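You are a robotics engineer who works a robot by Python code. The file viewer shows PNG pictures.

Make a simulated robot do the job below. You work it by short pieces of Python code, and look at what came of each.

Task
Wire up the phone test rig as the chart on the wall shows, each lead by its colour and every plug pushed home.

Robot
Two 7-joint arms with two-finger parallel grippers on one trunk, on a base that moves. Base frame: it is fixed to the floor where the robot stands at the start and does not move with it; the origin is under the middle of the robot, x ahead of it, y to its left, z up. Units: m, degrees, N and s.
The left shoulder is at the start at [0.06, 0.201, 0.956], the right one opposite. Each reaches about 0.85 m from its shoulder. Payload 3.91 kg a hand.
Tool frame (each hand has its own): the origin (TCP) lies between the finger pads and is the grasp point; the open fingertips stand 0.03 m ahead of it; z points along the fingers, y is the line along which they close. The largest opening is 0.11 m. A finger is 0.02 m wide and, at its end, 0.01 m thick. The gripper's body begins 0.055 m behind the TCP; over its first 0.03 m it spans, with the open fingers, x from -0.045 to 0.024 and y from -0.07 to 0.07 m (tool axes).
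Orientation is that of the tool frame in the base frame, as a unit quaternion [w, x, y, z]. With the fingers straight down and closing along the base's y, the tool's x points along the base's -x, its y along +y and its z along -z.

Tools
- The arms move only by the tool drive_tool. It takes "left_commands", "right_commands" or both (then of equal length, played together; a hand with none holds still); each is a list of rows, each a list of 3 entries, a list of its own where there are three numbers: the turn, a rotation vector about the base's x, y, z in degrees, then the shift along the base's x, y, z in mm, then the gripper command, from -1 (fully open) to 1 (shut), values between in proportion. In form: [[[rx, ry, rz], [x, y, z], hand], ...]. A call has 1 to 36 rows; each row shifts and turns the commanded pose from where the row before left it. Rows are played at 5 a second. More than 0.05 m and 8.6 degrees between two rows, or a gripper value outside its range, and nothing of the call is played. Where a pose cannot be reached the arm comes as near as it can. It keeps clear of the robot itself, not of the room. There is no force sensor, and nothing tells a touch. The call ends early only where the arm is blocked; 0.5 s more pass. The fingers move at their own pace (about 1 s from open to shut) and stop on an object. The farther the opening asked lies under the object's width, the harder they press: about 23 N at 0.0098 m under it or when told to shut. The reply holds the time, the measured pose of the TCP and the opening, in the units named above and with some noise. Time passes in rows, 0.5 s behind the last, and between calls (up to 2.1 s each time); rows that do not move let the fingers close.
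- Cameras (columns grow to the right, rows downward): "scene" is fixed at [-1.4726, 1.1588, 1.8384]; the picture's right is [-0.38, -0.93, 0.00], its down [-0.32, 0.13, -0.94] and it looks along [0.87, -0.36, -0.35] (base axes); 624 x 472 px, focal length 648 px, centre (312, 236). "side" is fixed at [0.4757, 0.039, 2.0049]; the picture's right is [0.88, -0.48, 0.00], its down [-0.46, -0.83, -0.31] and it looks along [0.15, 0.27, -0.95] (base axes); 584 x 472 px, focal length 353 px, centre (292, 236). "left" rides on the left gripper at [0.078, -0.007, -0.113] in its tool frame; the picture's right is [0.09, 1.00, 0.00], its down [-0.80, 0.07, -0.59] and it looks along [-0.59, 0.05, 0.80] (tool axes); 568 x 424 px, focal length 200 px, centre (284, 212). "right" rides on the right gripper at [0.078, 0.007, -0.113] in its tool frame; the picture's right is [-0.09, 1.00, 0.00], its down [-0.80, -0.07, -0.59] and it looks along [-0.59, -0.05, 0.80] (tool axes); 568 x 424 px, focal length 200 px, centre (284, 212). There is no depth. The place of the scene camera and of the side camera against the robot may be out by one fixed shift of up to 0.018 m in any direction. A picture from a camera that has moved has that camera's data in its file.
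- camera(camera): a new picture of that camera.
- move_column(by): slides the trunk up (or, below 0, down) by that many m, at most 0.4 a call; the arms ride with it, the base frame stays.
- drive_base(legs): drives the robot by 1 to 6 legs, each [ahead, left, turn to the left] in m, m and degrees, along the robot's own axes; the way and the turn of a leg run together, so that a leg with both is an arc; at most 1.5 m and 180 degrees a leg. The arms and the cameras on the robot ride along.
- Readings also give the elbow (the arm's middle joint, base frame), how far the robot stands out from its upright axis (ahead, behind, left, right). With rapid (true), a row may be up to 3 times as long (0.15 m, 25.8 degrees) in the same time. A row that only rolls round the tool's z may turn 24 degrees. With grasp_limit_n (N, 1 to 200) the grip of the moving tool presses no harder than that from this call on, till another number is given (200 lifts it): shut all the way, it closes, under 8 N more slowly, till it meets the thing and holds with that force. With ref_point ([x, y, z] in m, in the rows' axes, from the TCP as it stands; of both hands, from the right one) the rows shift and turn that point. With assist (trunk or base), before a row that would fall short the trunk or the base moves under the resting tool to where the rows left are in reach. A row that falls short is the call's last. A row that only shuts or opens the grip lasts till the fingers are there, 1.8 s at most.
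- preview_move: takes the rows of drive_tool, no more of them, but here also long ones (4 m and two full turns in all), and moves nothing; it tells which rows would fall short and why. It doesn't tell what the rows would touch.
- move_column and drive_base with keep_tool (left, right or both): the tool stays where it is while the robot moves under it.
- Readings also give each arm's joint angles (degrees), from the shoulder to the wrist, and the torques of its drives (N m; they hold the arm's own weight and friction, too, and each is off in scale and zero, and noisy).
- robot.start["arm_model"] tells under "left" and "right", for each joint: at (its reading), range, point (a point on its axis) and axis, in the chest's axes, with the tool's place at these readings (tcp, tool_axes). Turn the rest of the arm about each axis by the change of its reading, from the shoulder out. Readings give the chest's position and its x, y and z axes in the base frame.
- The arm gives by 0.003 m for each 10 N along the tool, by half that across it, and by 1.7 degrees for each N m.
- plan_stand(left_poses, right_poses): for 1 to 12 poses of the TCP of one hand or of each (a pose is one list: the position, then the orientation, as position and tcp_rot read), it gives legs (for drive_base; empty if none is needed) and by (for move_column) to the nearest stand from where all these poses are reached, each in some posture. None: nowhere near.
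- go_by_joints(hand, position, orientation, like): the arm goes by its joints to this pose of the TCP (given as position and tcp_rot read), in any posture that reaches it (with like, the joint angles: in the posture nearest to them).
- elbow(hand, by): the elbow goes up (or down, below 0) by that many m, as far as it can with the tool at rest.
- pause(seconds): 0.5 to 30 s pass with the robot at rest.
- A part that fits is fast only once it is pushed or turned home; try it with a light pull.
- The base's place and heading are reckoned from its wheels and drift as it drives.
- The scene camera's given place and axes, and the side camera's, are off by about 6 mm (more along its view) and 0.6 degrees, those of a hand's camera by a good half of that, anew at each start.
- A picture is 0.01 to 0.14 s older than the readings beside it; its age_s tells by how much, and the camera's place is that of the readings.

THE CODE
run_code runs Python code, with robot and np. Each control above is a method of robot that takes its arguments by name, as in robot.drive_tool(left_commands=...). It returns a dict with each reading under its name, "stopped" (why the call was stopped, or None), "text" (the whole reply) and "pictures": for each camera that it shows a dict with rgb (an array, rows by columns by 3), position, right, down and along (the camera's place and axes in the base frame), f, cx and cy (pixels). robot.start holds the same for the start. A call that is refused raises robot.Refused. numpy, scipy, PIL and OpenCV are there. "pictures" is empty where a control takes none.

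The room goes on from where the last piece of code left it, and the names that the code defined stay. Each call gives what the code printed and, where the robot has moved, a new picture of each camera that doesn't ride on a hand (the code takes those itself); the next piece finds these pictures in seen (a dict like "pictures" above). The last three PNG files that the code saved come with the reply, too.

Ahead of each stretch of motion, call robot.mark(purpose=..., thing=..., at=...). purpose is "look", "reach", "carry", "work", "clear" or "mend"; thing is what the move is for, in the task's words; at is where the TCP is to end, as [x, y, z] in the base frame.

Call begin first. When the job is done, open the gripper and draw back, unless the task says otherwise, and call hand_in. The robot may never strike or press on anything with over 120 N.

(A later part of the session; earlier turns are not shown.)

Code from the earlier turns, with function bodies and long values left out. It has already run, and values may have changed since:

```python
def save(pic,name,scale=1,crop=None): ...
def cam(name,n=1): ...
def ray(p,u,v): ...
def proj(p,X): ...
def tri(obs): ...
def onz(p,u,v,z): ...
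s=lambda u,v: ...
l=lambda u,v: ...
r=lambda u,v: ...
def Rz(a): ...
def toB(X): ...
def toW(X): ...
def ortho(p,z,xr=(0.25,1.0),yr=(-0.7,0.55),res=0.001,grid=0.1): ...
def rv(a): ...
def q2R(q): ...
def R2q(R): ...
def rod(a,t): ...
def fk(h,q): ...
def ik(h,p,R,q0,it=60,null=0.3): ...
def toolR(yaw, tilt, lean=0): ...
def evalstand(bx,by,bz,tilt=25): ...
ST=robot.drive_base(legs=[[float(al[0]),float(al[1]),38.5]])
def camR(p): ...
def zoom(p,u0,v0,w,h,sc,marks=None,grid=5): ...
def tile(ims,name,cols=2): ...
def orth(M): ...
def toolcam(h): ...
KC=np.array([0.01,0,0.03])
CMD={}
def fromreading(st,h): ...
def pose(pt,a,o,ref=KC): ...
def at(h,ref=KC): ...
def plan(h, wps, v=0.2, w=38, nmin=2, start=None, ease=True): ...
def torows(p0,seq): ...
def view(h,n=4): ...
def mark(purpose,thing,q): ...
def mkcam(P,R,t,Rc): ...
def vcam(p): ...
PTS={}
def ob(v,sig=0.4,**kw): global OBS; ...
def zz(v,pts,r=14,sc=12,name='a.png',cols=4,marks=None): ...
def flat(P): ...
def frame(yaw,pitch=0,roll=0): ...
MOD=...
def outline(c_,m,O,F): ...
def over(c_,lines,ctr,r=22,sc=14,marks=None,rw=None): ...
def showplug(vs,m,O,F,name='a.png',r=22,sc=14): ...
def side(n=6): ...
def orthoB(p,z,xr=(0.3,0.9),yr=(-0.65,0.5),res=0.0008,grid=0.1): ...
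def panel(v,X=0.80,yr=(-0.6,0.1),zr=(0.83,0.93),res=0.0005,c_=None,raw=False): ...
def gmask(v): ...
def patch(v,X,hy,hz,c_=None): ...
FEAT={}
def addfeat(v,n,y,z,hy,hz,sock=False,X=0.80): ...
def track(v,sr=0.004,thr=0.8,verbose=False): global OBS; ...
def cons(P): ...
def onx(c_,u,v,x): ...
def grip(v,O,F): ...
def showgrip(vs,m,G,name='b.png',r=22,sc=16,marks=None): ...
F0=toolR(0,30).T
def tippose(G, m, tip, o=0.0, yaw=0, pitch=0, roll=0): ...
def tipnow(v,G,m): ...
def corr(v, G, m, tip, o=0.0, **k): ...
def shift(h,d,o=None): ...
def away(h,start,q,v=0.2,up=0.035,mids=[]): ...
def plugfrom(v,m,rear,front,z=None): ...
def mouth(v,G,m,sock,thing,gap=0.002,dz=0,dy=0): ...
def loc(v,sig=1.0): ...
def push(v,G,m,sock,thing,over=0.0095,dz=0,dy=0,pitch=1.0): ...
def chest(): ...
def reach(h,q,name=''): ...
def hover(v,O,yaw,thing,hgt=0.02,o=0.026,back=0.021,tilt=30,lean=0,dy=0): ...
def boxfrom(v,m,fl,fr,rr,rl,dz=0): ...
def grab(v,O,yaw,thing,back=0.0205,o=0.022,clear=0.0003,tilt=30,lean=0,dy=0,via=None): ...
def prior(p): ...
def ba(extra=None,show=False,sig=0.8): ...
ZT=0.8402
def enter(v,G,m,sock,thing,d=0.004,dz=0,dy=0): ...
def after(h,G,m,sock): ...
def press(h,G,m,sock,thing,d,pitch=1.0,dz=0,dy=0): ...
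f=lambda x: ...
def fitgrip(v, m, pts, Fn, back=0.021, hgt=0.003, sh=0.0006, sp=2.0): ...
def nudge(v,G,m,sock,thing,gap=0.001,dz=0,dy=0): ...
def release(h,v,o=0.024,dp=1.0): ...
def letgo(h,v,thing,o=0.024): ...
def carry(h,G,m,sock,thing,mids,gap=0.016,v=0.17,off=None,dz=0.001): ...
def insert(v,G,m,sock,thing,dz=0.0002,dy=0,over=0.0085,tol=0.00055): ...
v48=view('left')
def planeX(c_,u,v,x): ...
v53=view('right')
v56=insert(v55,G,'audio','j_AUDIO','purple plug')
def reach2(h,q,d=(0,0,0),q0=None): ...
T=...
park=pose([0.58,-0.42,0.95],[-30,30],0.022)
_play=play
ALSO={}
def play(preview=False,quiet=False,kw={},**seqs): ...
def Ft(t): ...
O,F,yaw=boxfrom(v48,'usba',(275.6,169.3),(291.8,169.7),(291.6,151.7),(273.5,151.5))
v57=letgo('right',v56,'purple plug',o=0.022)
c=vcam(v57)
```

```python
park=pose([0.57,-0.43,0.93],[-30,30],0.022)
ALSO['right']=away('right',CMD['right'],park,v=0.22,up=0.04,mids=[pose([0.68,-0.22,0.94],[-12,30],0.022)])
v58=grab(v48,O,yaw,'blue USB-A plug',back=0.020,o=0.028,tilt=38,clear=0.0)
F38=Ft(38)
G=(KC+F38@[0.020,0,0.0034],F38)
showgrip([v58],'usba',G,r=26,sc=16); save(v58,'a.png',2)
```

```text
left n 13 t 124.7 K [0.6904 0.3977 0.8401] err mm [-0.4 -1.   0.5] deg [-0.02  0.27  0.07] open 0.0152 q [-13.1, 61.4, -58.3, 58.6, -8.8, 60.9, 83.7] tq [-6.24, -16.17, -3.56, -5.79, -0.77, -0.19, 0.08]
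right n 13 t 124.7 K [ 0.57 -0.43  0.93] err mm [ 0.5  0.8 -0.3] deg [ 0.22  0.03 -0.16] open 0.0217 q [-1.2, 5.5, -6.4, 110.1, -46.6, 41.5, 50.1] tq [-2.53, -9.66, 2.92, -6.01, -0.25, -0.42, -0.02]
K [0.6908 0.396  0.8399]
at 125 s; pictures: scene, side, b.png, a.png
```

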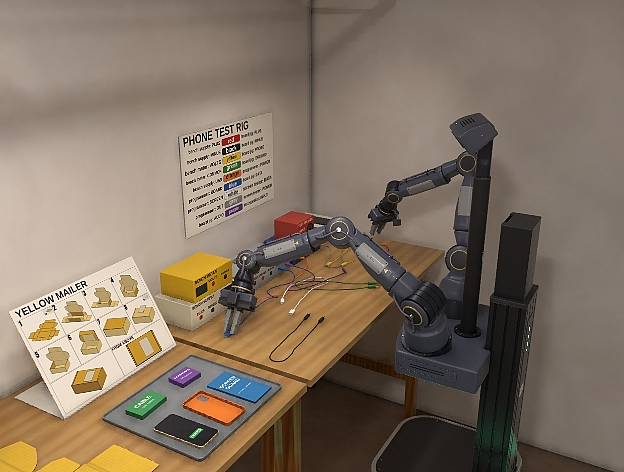

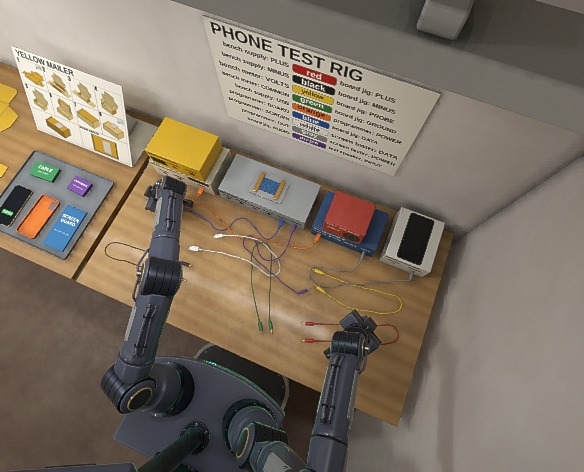

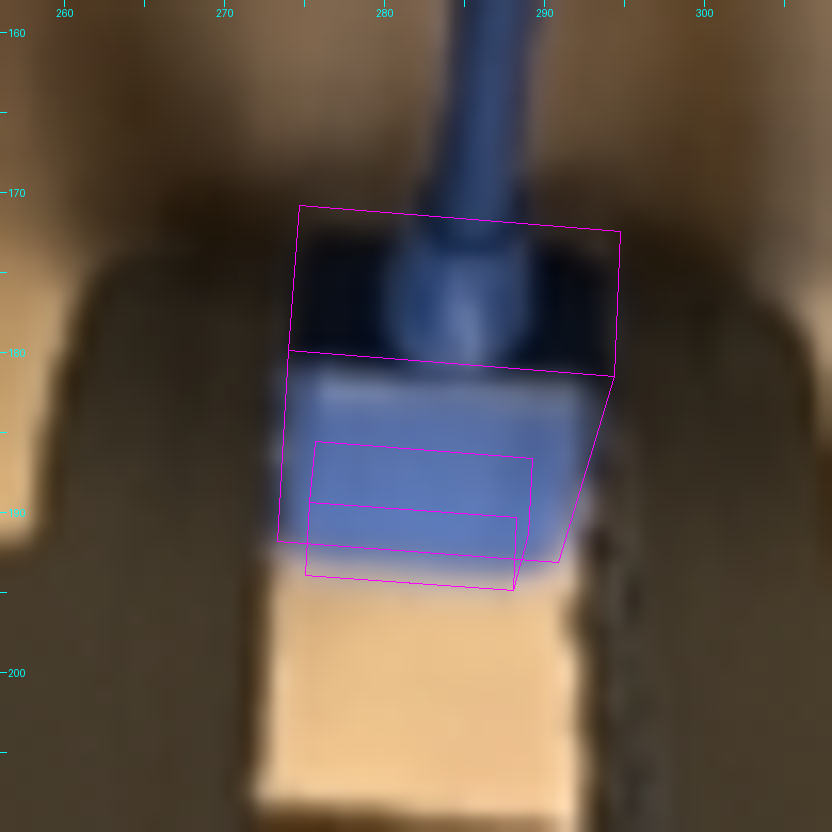

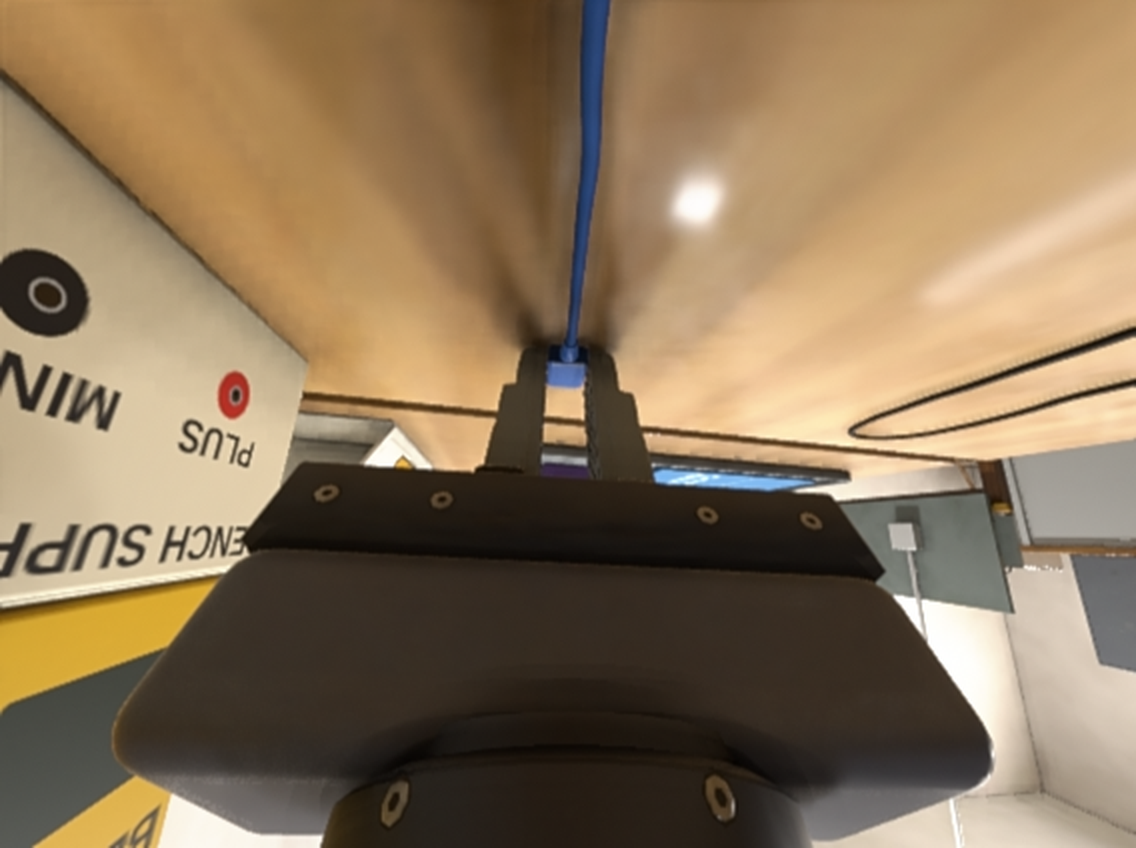

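```python
S=side(); orthoB(S,ZT+0.006,xr=(0.4,0.82),yr=(-0.4,0.3),res=0.0005,grid=0.05).save('c.png')
G=(KC+F38@[0.0205,-0.0001,0.0038],F38)
mids=[dict(pose([0.69,0.385,0.885],[90,38],0),v=0.12),pose([0.69,0.28,0.99],[55,38],0),pose([0.70,0.10,1.03],[15,38],0),pose([0.715,-0.09,0.98],[0,38],0),dict(pose([0.735,-0.215,0.905],[0,38],0),v=0.15)]
v59=carry('left',G,'usba','p_BOARD','blue USB-A plug',mids,v=0.22,off=[-0.001,0.0,-0.0008])
```

```text
every row is in reach
left n 26 t 130.4 K [ 0.758  -0.2502  0.8682] err mm [-1.   0.5 -0.5] deg [-0.17  0.31 -0.36] open 0.0152 q [-50.1, 73.4, -28.2, 46.3, -16.1, 46.5, 47.6] tq [-6.05, -19.98, -1.43, -7.1, -0.53, -0.66, 0.05]
feats 17 tip-socket mm [-16.03  -0.27   0.92] ang [-0.32 -0.29 -0.12]
at 131 s; pictures: scene, side, c.png, b.png, a.png
```

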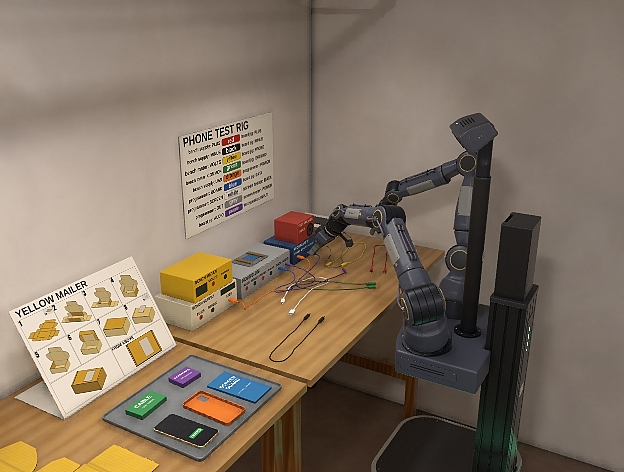

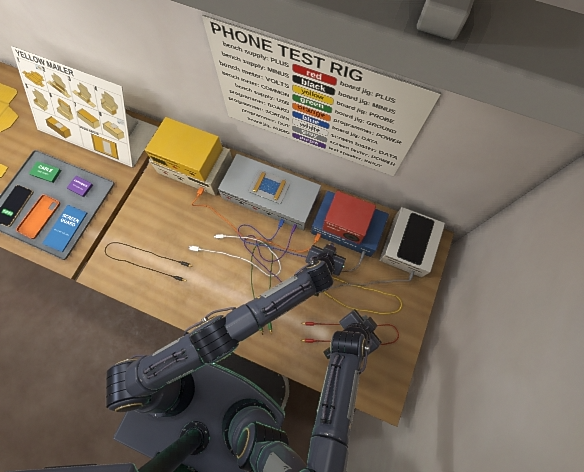

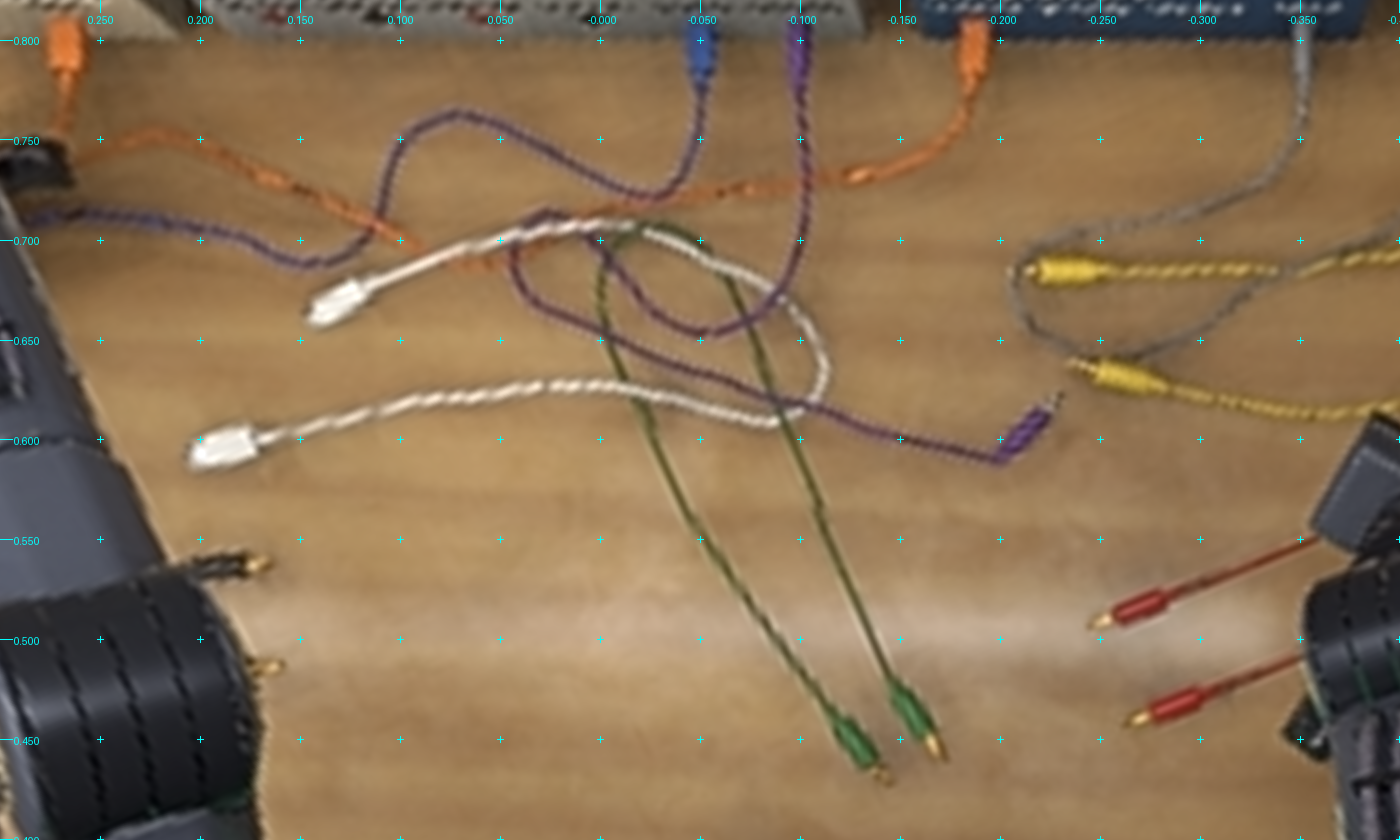

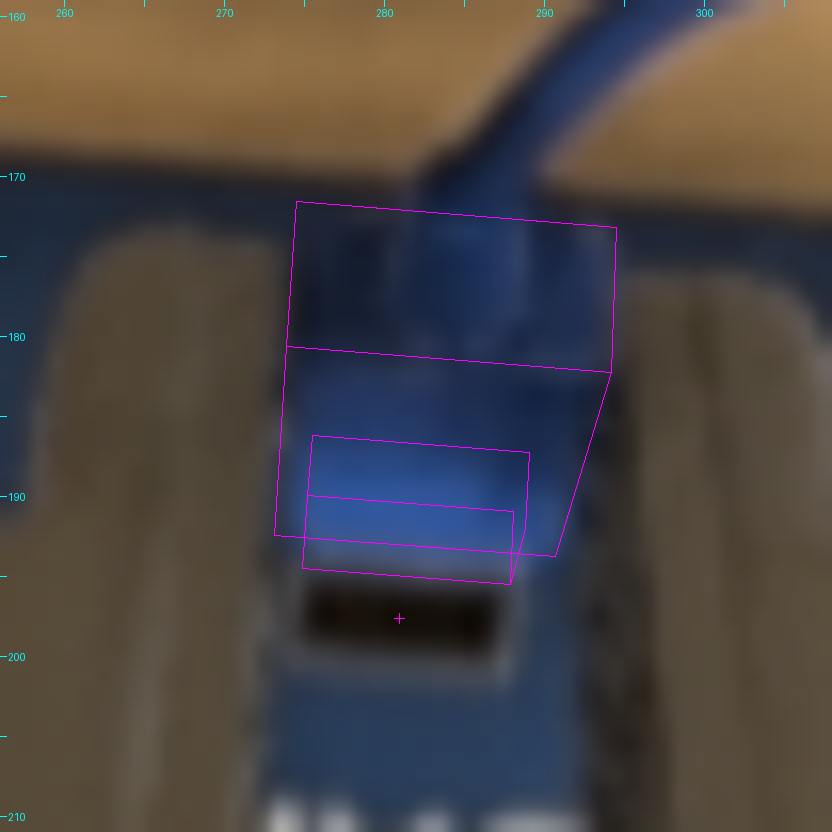

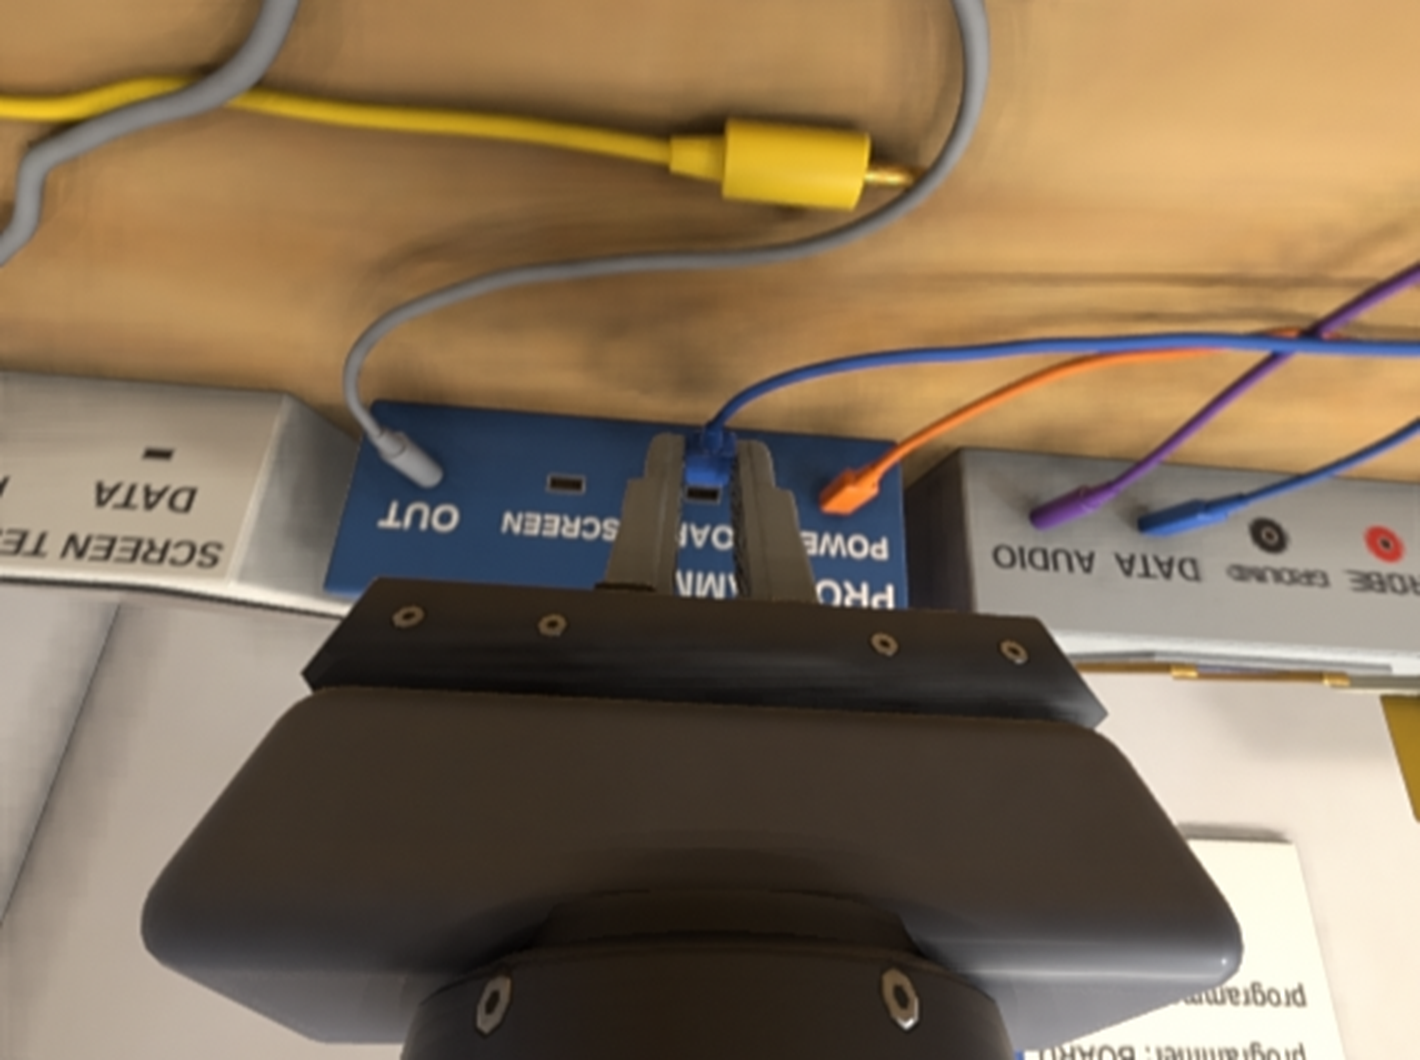

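```python
G=(KC+F38@[0.0205,-0.0001,0.0040],F38)
v60=insert(v59,G,'usba','p_BOARD','blue USB-A plug')
save(v60,'a.png',2)
S=side(); orthoB(S,ZT+0.006,xr=(0.5,0.82),yr=(-0.3,0.3),res=0.0004,grid=0.05).save('c.png')
```

```text
left n 3 t 131.8 K [ 0.771  -0.2499  0.8673] err mm [-1.  -0.6 -1. ] deg [-0.07  0.27 -0.33] open 0.0152 q [-48.1, 75.3, -27.5, 41.7, -15.8, 48.4, 46.2] tq [-6.14, -20.05, -1.73, -7.2, -0.57, -0.62, 0.12]
feats 15 tip-socket mm [-3.4  -0.69 -0.4 ] ang [-0.33 -0.24 -0.11]
left n 1 t 132.6 K [ 0.7718 -0.2492  0.8679] err mm [-1.5 -1.2  0.5] deg [-0.07  0.27 -0.33] open 0.0152 q [-48.0, 75.2, -27.5, 41.3, -15.7, 48.7, 46.0] tq [-6.23, -20.66, -1.6, -7.66, -0.56, -0.55, 0.06]
feats 15 rms 0.06 tip-socket mm [-2.2   0.14  1.35] ang [-0.31 -0.24 -0.1 ] give mm [-0.9 -0.6 -0.2]
left n 1 t 133.3 K [ 0.7722 -0.2493  0.8667] err mm [-0.8  1.  -1.7] deg [-0.07  0.27 -0.33] open 0.0152 q [-48.0, 75.4, -27.5, 41.5, -15.8, 48.4, 46.1] tq [-5.66, -19.5, -1.51, -7.54, -0.48, -0.6, 0.05]
feats 15 rms 0.07 tip-socket mm [-2.33  0.08 -0.91] ang [-0.33 -0.2  -0.09] give mm [-1.5 -0.5 -1.3]
NOT LINED UP [-0.0023  0.0001 -0.0011]
at 133 s; pictures: scene, side, a.png, c.png
```

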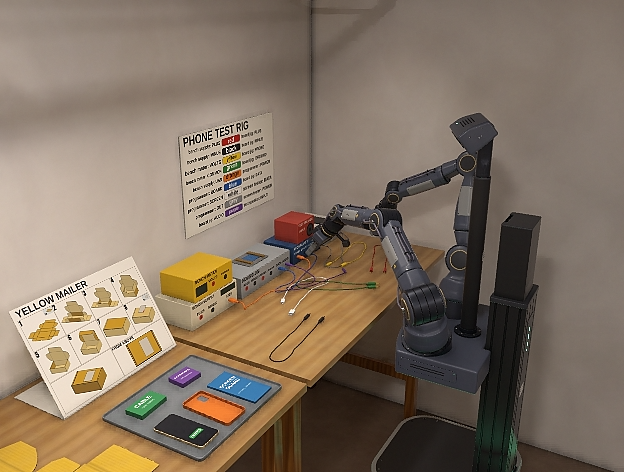

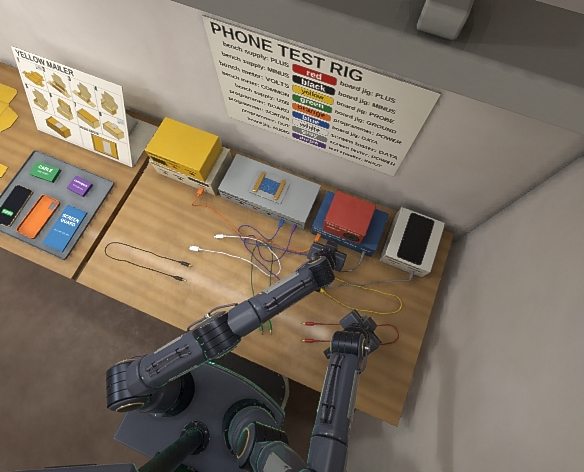

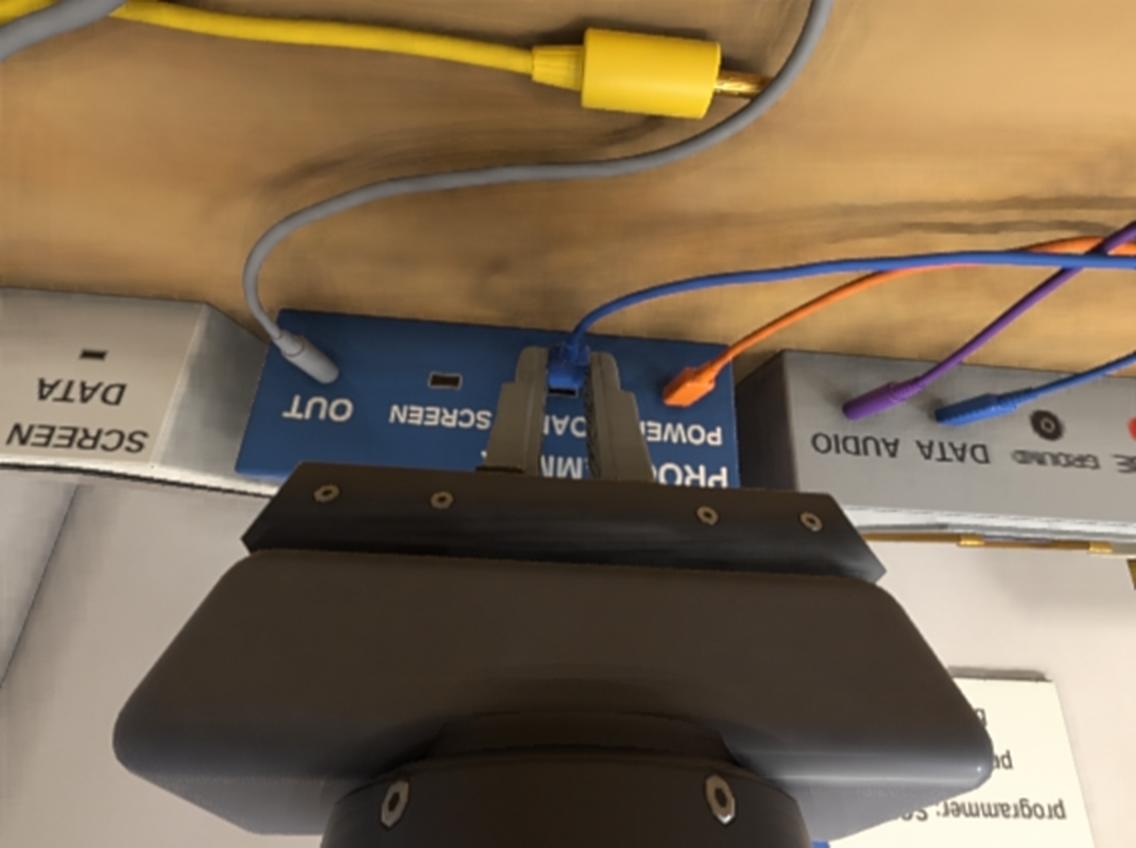

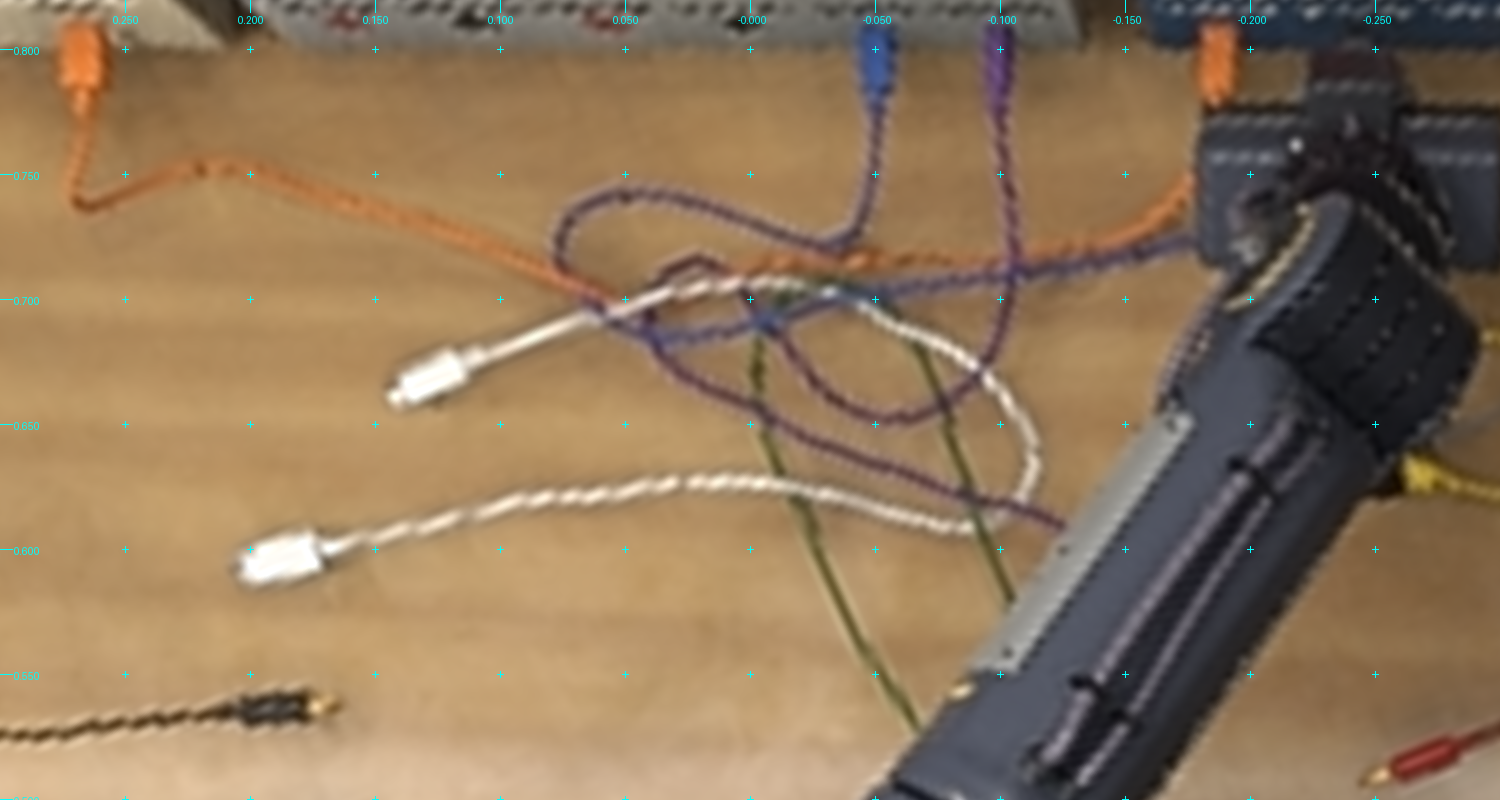

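```python
def press(h,G,m,sock,thing,d,pitch=1.0,dz=0,dy=0):
    n=int(np.ceil(d/0.0045)); K=at(h); a=CMD[h]['a']
    seq=[pose(K+np.array([d*k/n,dy,dz]),a+[0,pitch*k/n,0],0) for k in range(1,n+1)]
    mark('work',thing,seq[-1]); play(**{h:seq}); return after(h,G,m,sock)
def insert(v,G,m,sock,thing,dz=0.0002,dy=0,over=0.0085,tol=0.0009):
    h=v['h']
    if sock in FEAT: FEAT[sock]['on']=False
    w=mouth(v,G,m,sock,thing,gap=0.003,dz=dz,dy=dy)
    e=tipnow(w,G,m)[0]-PTS[sock]-[0,dy,dz]
    if max(abs(e[1]),abs(e[2]))>tol:
        w=nudge(w,G,m,sock,thing,gap=max(0.0018,-e[0]-0.0008),dz=dz+0.35*e[2],dy=dy+0.3*e[1])
    e=tipnow(w,G,m)[0]-PTS[sock]-[0,dy,dz]
    if max(abs(e[1]),abs(e[2]))>0.0012: print('NOT LINED UP',e); return w
    w2=press(h,G,m,sock,thing,-e[0]+MOD[m]['tip']+over,pitch=1.0,dz=-0.6*e[2]-0.0001,dy=-0.7*e[1])
    showgrip([w,w2],m,G,marks=[PTS[sock]],r=24,sc=14); return w2
v61=press('left',G,'usba','p_BOARD','blue USB-A plug',0.0023+0.009+0.008,dz=0.0005,dy=0)
showgrip([v60,v61],'usba',G,marks=[PTS['p_BOARD']],r=24,sc=14)
```

```text
left n 5 t 134.6 K [ 0.7915 -0.2493  0.8672] err mm [-10.6  -1.   -0.2] deg [-0.01  1.44  0.07] open 0.0152 q [-46.1, 77.8, -27.0, 35.6, -15.3, 51.6, 45.0] tq [-0.71, -21.79, -4.39, -11.19, -2.15, -3.68, 0.04]
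feats 14 rms 0.07 tip-socket mm [ 7.3  -0.5   0.18] ang [ 0.16 -0.44 -0.01] give mm [-10.5  -1.4  -0.4]
at 135 s; pictures: scene, side, b.png
```

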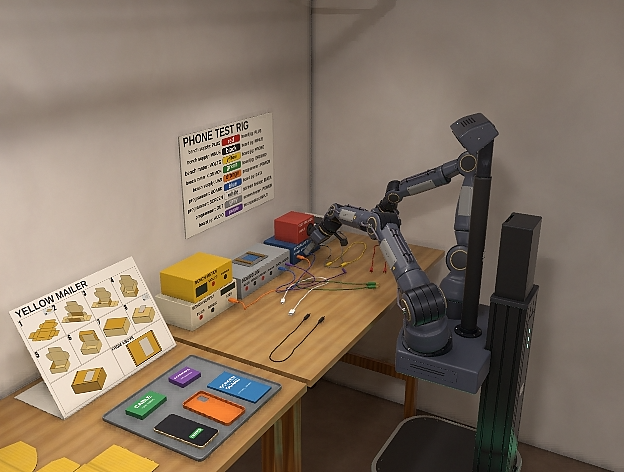

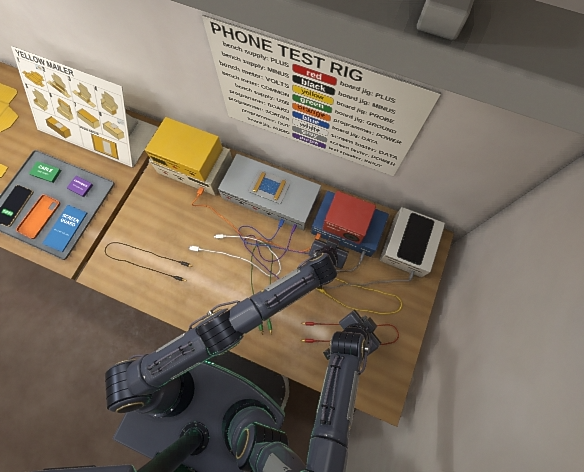

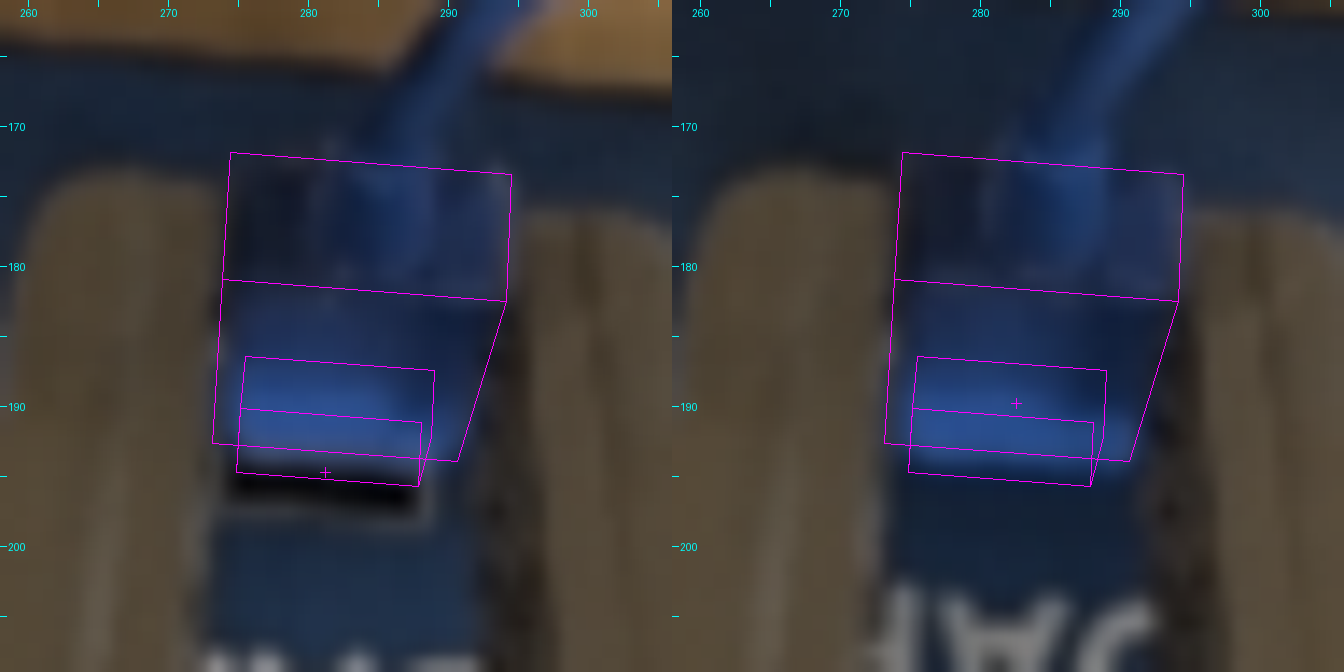

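```python
v62=press('left',G,'usba','p_BOARD','blue USB-A plug',0.003,pitch=0.3)
showgrip([v61,v62],'usba',G,marks=[PTS['p_BOARD']],r=24,sc=14)
```

```text
left n 1 t 135.2 K [ 0.7945 -0.2493  0.8672] err mm [-12.1  -1.4   0.2] deg [0.26 1.99 0.29] open 0.0153 q [-45.8, 78.3, -27.0, 34.4, -15.2, 52.6, 44.8] tq [0.33, -23.52, -5.37, -12.01, -2.81, -5.21, 0.03]
feats 14 rms 0.08 tip-socket mm [ 7.8  -0.45  0.3 ] ang [ 0.37 -0.69  0.23] give mm [-12.7  -1.6  -0. ]
at 135 s; pictures: scene, side, b.png
```

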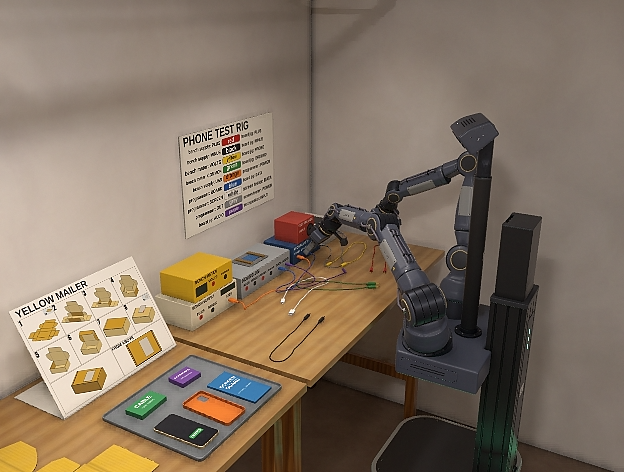

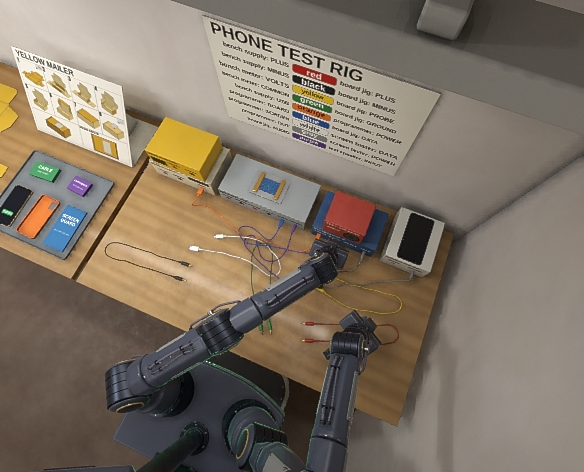

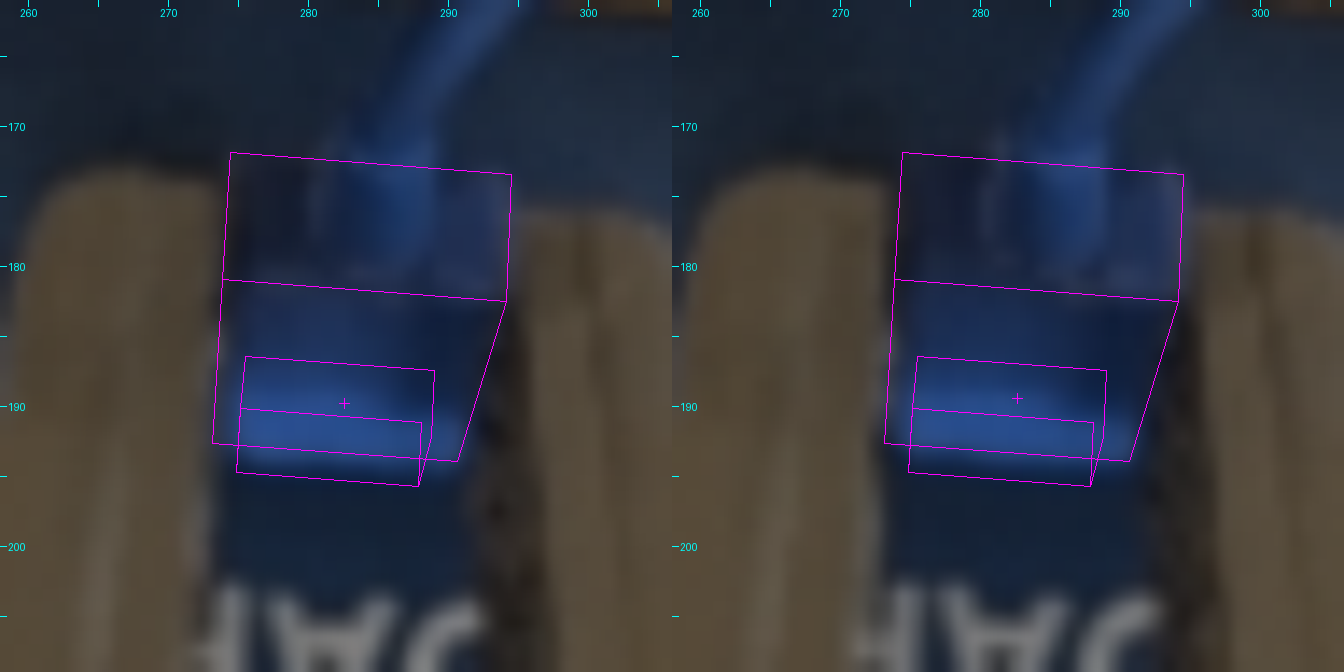

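```python
v63=letgo('left',v62,'blue USB-A plug',o=0.027)
c=vcam(v63); over(c,outline(c,'usba',PTS['p_BOARD'],frame(0)),proj(c,PTS['p_BOARD']-[0.01,0,0]),26,16).save('b.png')
print(at('left'),v63['pose'][0]+v63['pose'][1]@KC)
Oa,Fa,ya=plugfrom(v53,'audio',(253.7,110.5),(251.7,139))
qL=pose([0.5355,0.194,ZT+0.03],[-86,30],0.024); reach('left',qL)
Ka=Oa-0.021*Fa[:,0]; Ka[2]=ZT+0.027
qR=pose(Ka,[ya,30],0.02); reach('right',qR)
for tl in (30,):
  for ln in (0,15,25):
    reach('right',pose([0.7915,0.146,0.865],[0,tl,ln],0),'jPLUS%d'%ln); reach('right',pose([0.7915,0.146,0.865],[0,tl,-ln],0),'jPLUS-%d'%ln)
reach('left',pose([0.472,-0.304,0.842],[113,30],0),'red2'); reach('left',pose([0.472,-0.304,0.842],[113,15],0),'red2')
```

```text
[ 0.7827 -0.2493  0.8677] [ 0.7814 -0.2502  0.8667]
len 0.0247 yaw -44.0 O [ 0.6129 -0.2306  0.8447]
         left err 0.000 margin 51 [ 52.  24.  42.  98.  -6.  64. -96.] elbow [0.25 0.33 1.21]
         right err 0.000 margin 49 [-35.  33. -12. 103. -52.  53. 101.] elbow [ 0.31 -0.28  1.26]
  jPLUS0 right err 0.334 margin 0 [-43. 104.  14.   2. -46.  86.  28.] elbow [ 0.4  -0.05  0.96]
 jPLUS-0 right err 0.334 margin 0 [-43. 104.  14.   2. -46.  86.  28.] elbow [ 0.4  -0.05  0.96]
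 jPLUS15 right err 0.029 margin 0 [-37.  92.  18.   2. -41.  67.  41.] elbow [ 0.43 -0.09  1.01]
jPLUS-15 right err 0.566 margin 0 [-46. 114.   7.   2. -53. 104.  11.] elbow [ 0.38 -0.03  0.9 ]
 jPLUS25 right err 0.000 margin 26 [-30.  79.  18.  28. -38.  49.  50.] elbow [ 0.45 -0.15  1.07]
jPLUS-25 right err 0.869 margin 0 [-39. 118.  -8.   2. -68. 115. -52.] elbow [ 0.39 -0.05  0.87]
    red2 left err 0.022 margin 0 [-64.  91. -45.  22.  24. 115. 160.] elbow [ 0.31 -0.17  1.06]
    red2 left err 0.000 margin 20 [-76.  82. -57.  51.  37.  95. 149.] elbow [ 0.24 -0.17  1.11]
at 136 s; pictures: scene, side, b.png
```

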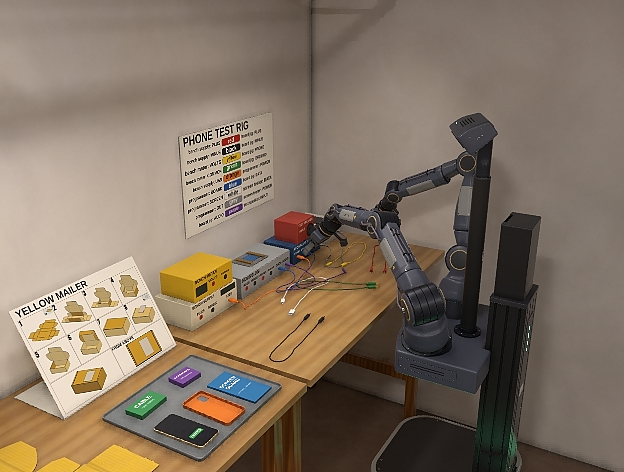

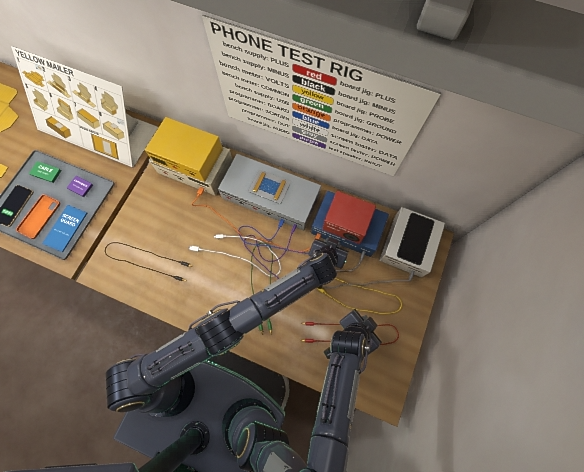

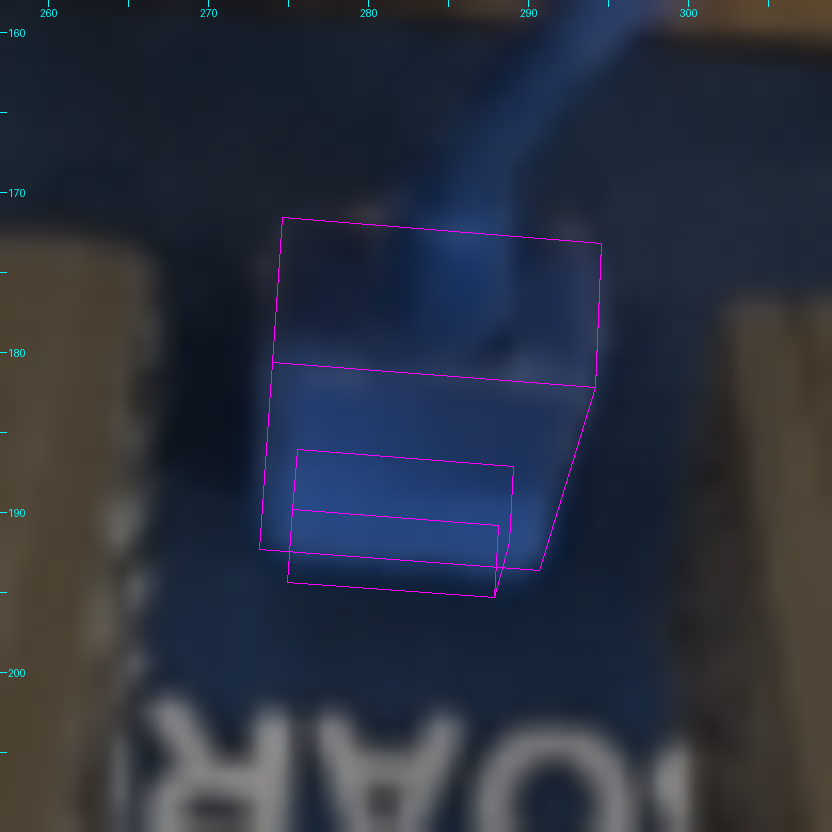

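```python
L=away('left',CMD['left'],qL,v=0.24,up=0.045,mids=[pose([0.66,-0.05,0.97],[-30,34],0.025),pose([0.55,0.17,0.92],[-78,30],0.024)])
Rr=plan('right',[pose([0.59,-0.27,0.91],[-40,30],0.02),qR],v=0.2)
print(len(L),len(Rr))
Rr=[CMD['right']]*(len(L)-len(Rr))+Rr
mark('reach','purple plug',qR)
play(left=L,right=Rr,preview=True)
play(left=L,right=Rr)
v64=view('right'); print(track(v64)); loc(v64)
v65=view('left'); print(track(v65)); loc(v65)
save(v64,'a.png',2); save(v65,'c.png',2)
zoom(v64,255,125,60,60,14).save('b.png')
```

```text
20 7
20 every row is in reach
left n 20 t 141.1 K [0.5355 0.194  0.8702] err mm [ 1.4 -1.9  1.5] deg [-0.2   0.05 -0.18] open 0.025 q [18.1, 19.2, -1.1, 98.1, 11.6, 64.7, -111.0] tq [-4.04, -11.11, 2.06, -5.31, 0.32, 0.08, 0.12]
right n 20 t 141.1 K [ 0.5978 -0.216   0.8672] err mm [-0.6  2.1  0.5] deg [-0.14 -0.13 -0.12] open 0.0197 q [-24.4, 32.1, 2.3, 103.8, -59.2, 58.7, 105.8] tq [-3.05, -15.77, 2.21, -5.35, -0.35, -0.05, -0.11]
2
9
at 141 s; pictures: scene, side, a.png, c.png, b.png
```

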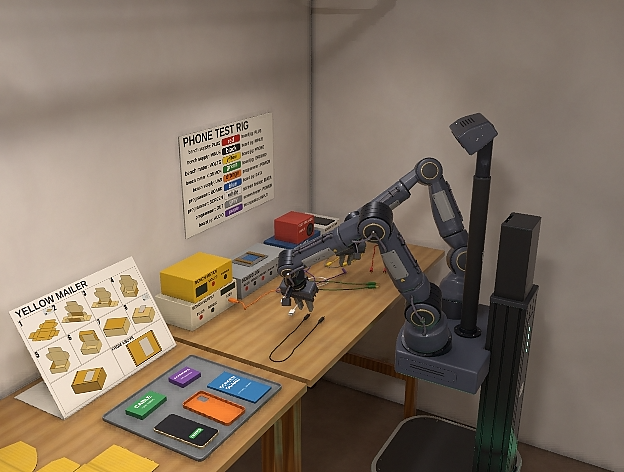

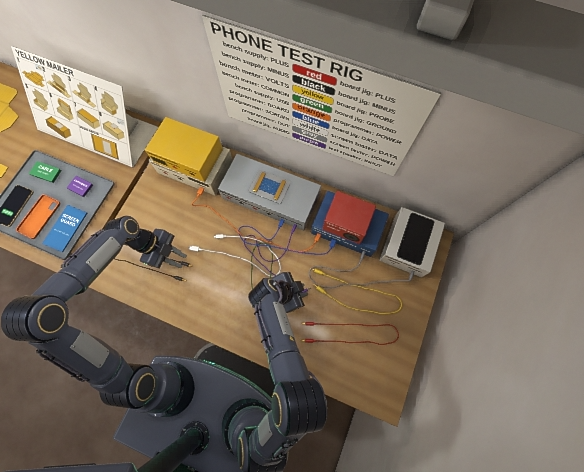

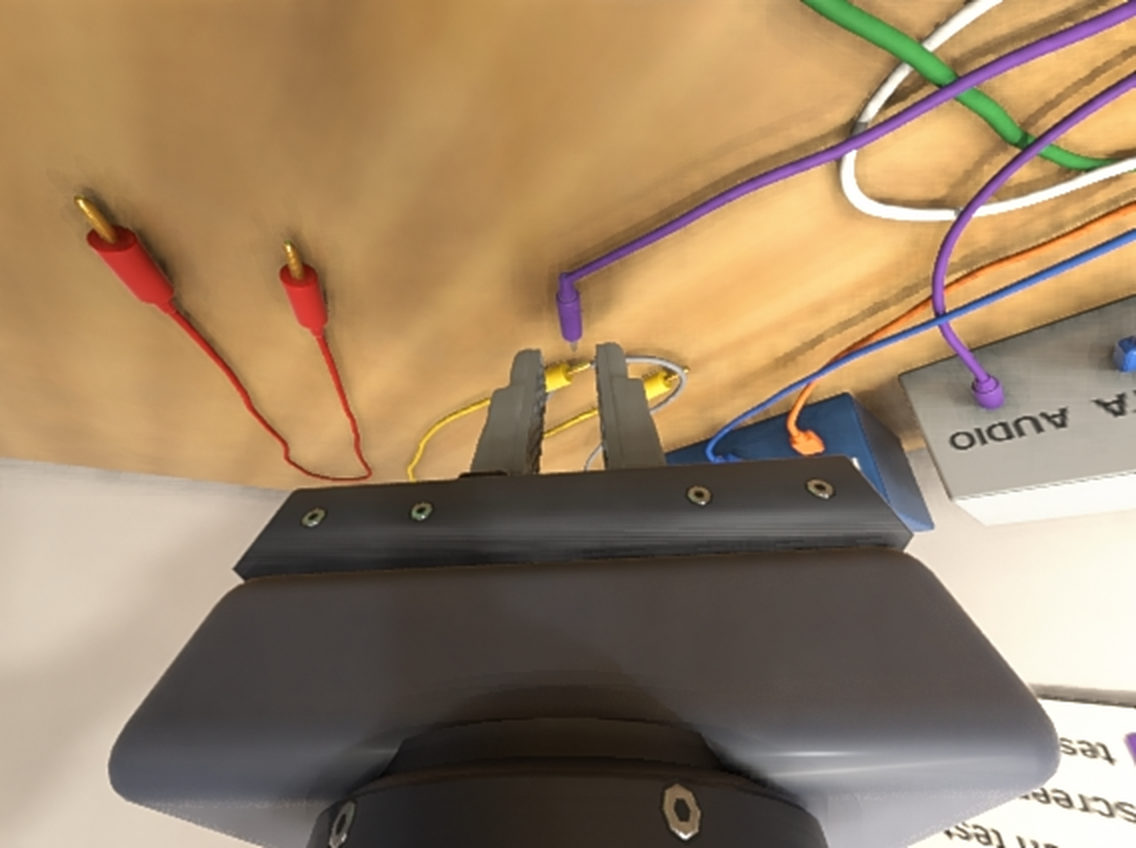

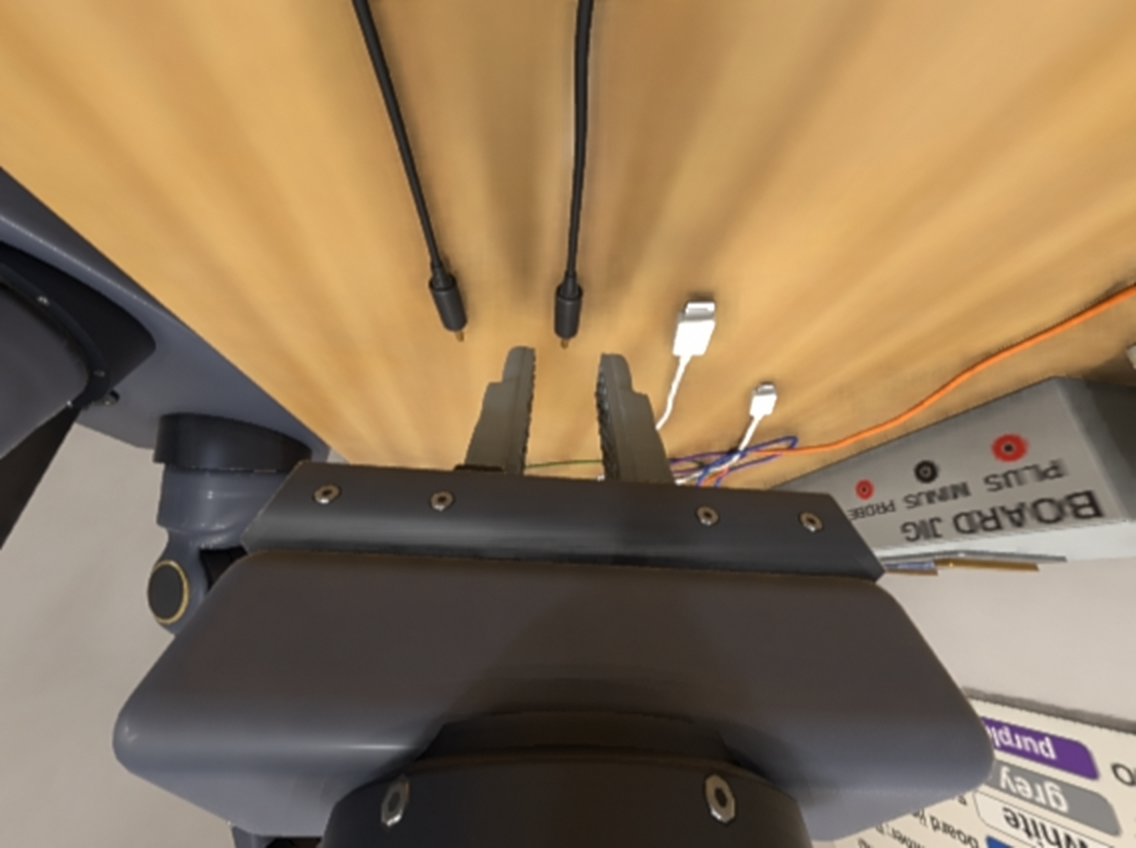

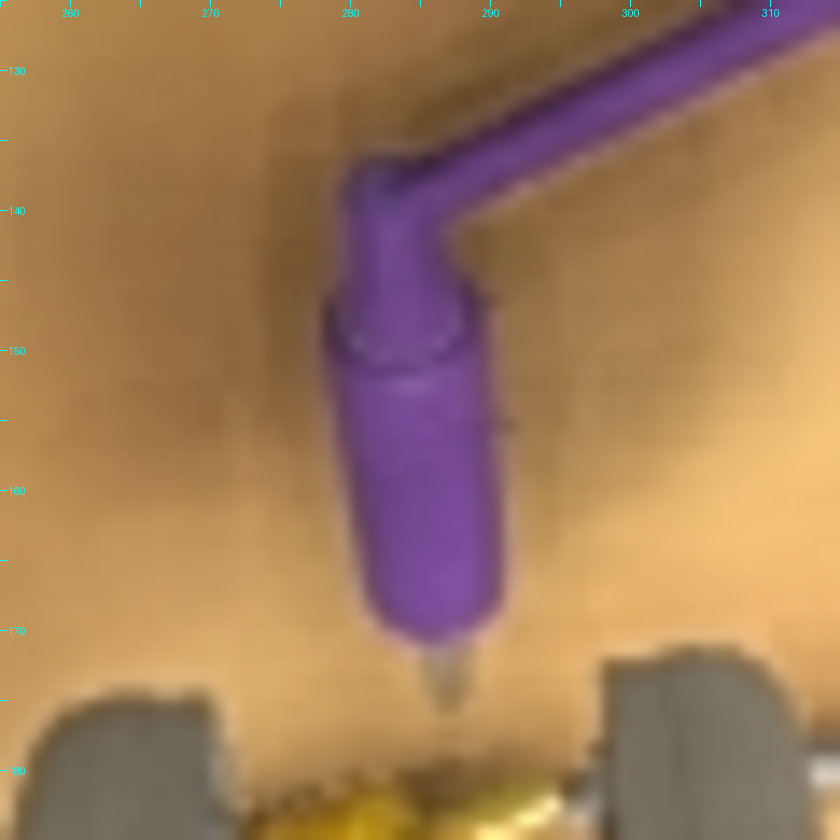

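```python
O,F,yaw=plugfrom(v64,'audio',(283.9,148.2),(286,167))
showplug([v64],'audio',O,F,name='c.png')
v66=grab(v64,O,yaw,'purple plug',back=0.0215,o=0.02,clear=-0.0003)
G=(KC+F0@[0.0215,-0.0002,0.0043],F0)
showgrip([v66],'audio',G,r=26,sc=16)
```

```text
len 0.0252 yaw -44.2 O [ 0.6144 -0.2287  0.8447]
right n 5 t 142.9 K [ 0.5999 -0.2165  0.8394] err mm [-1.4  1.3 -0.8] deg [-0.21 -0.21  0.1 ] open 0.0091 q [-24.0, 35.2, 0.7, 105.2, -62.0, 55.1, 109.4] tq [-3.0, -11.61, 1.96, -4.53, -0.07, -0.37, 0.04]
K [ 0.5989 -0.2148  0.8399]
at 143 s; pictures: scene, side, c.png, b.png
```

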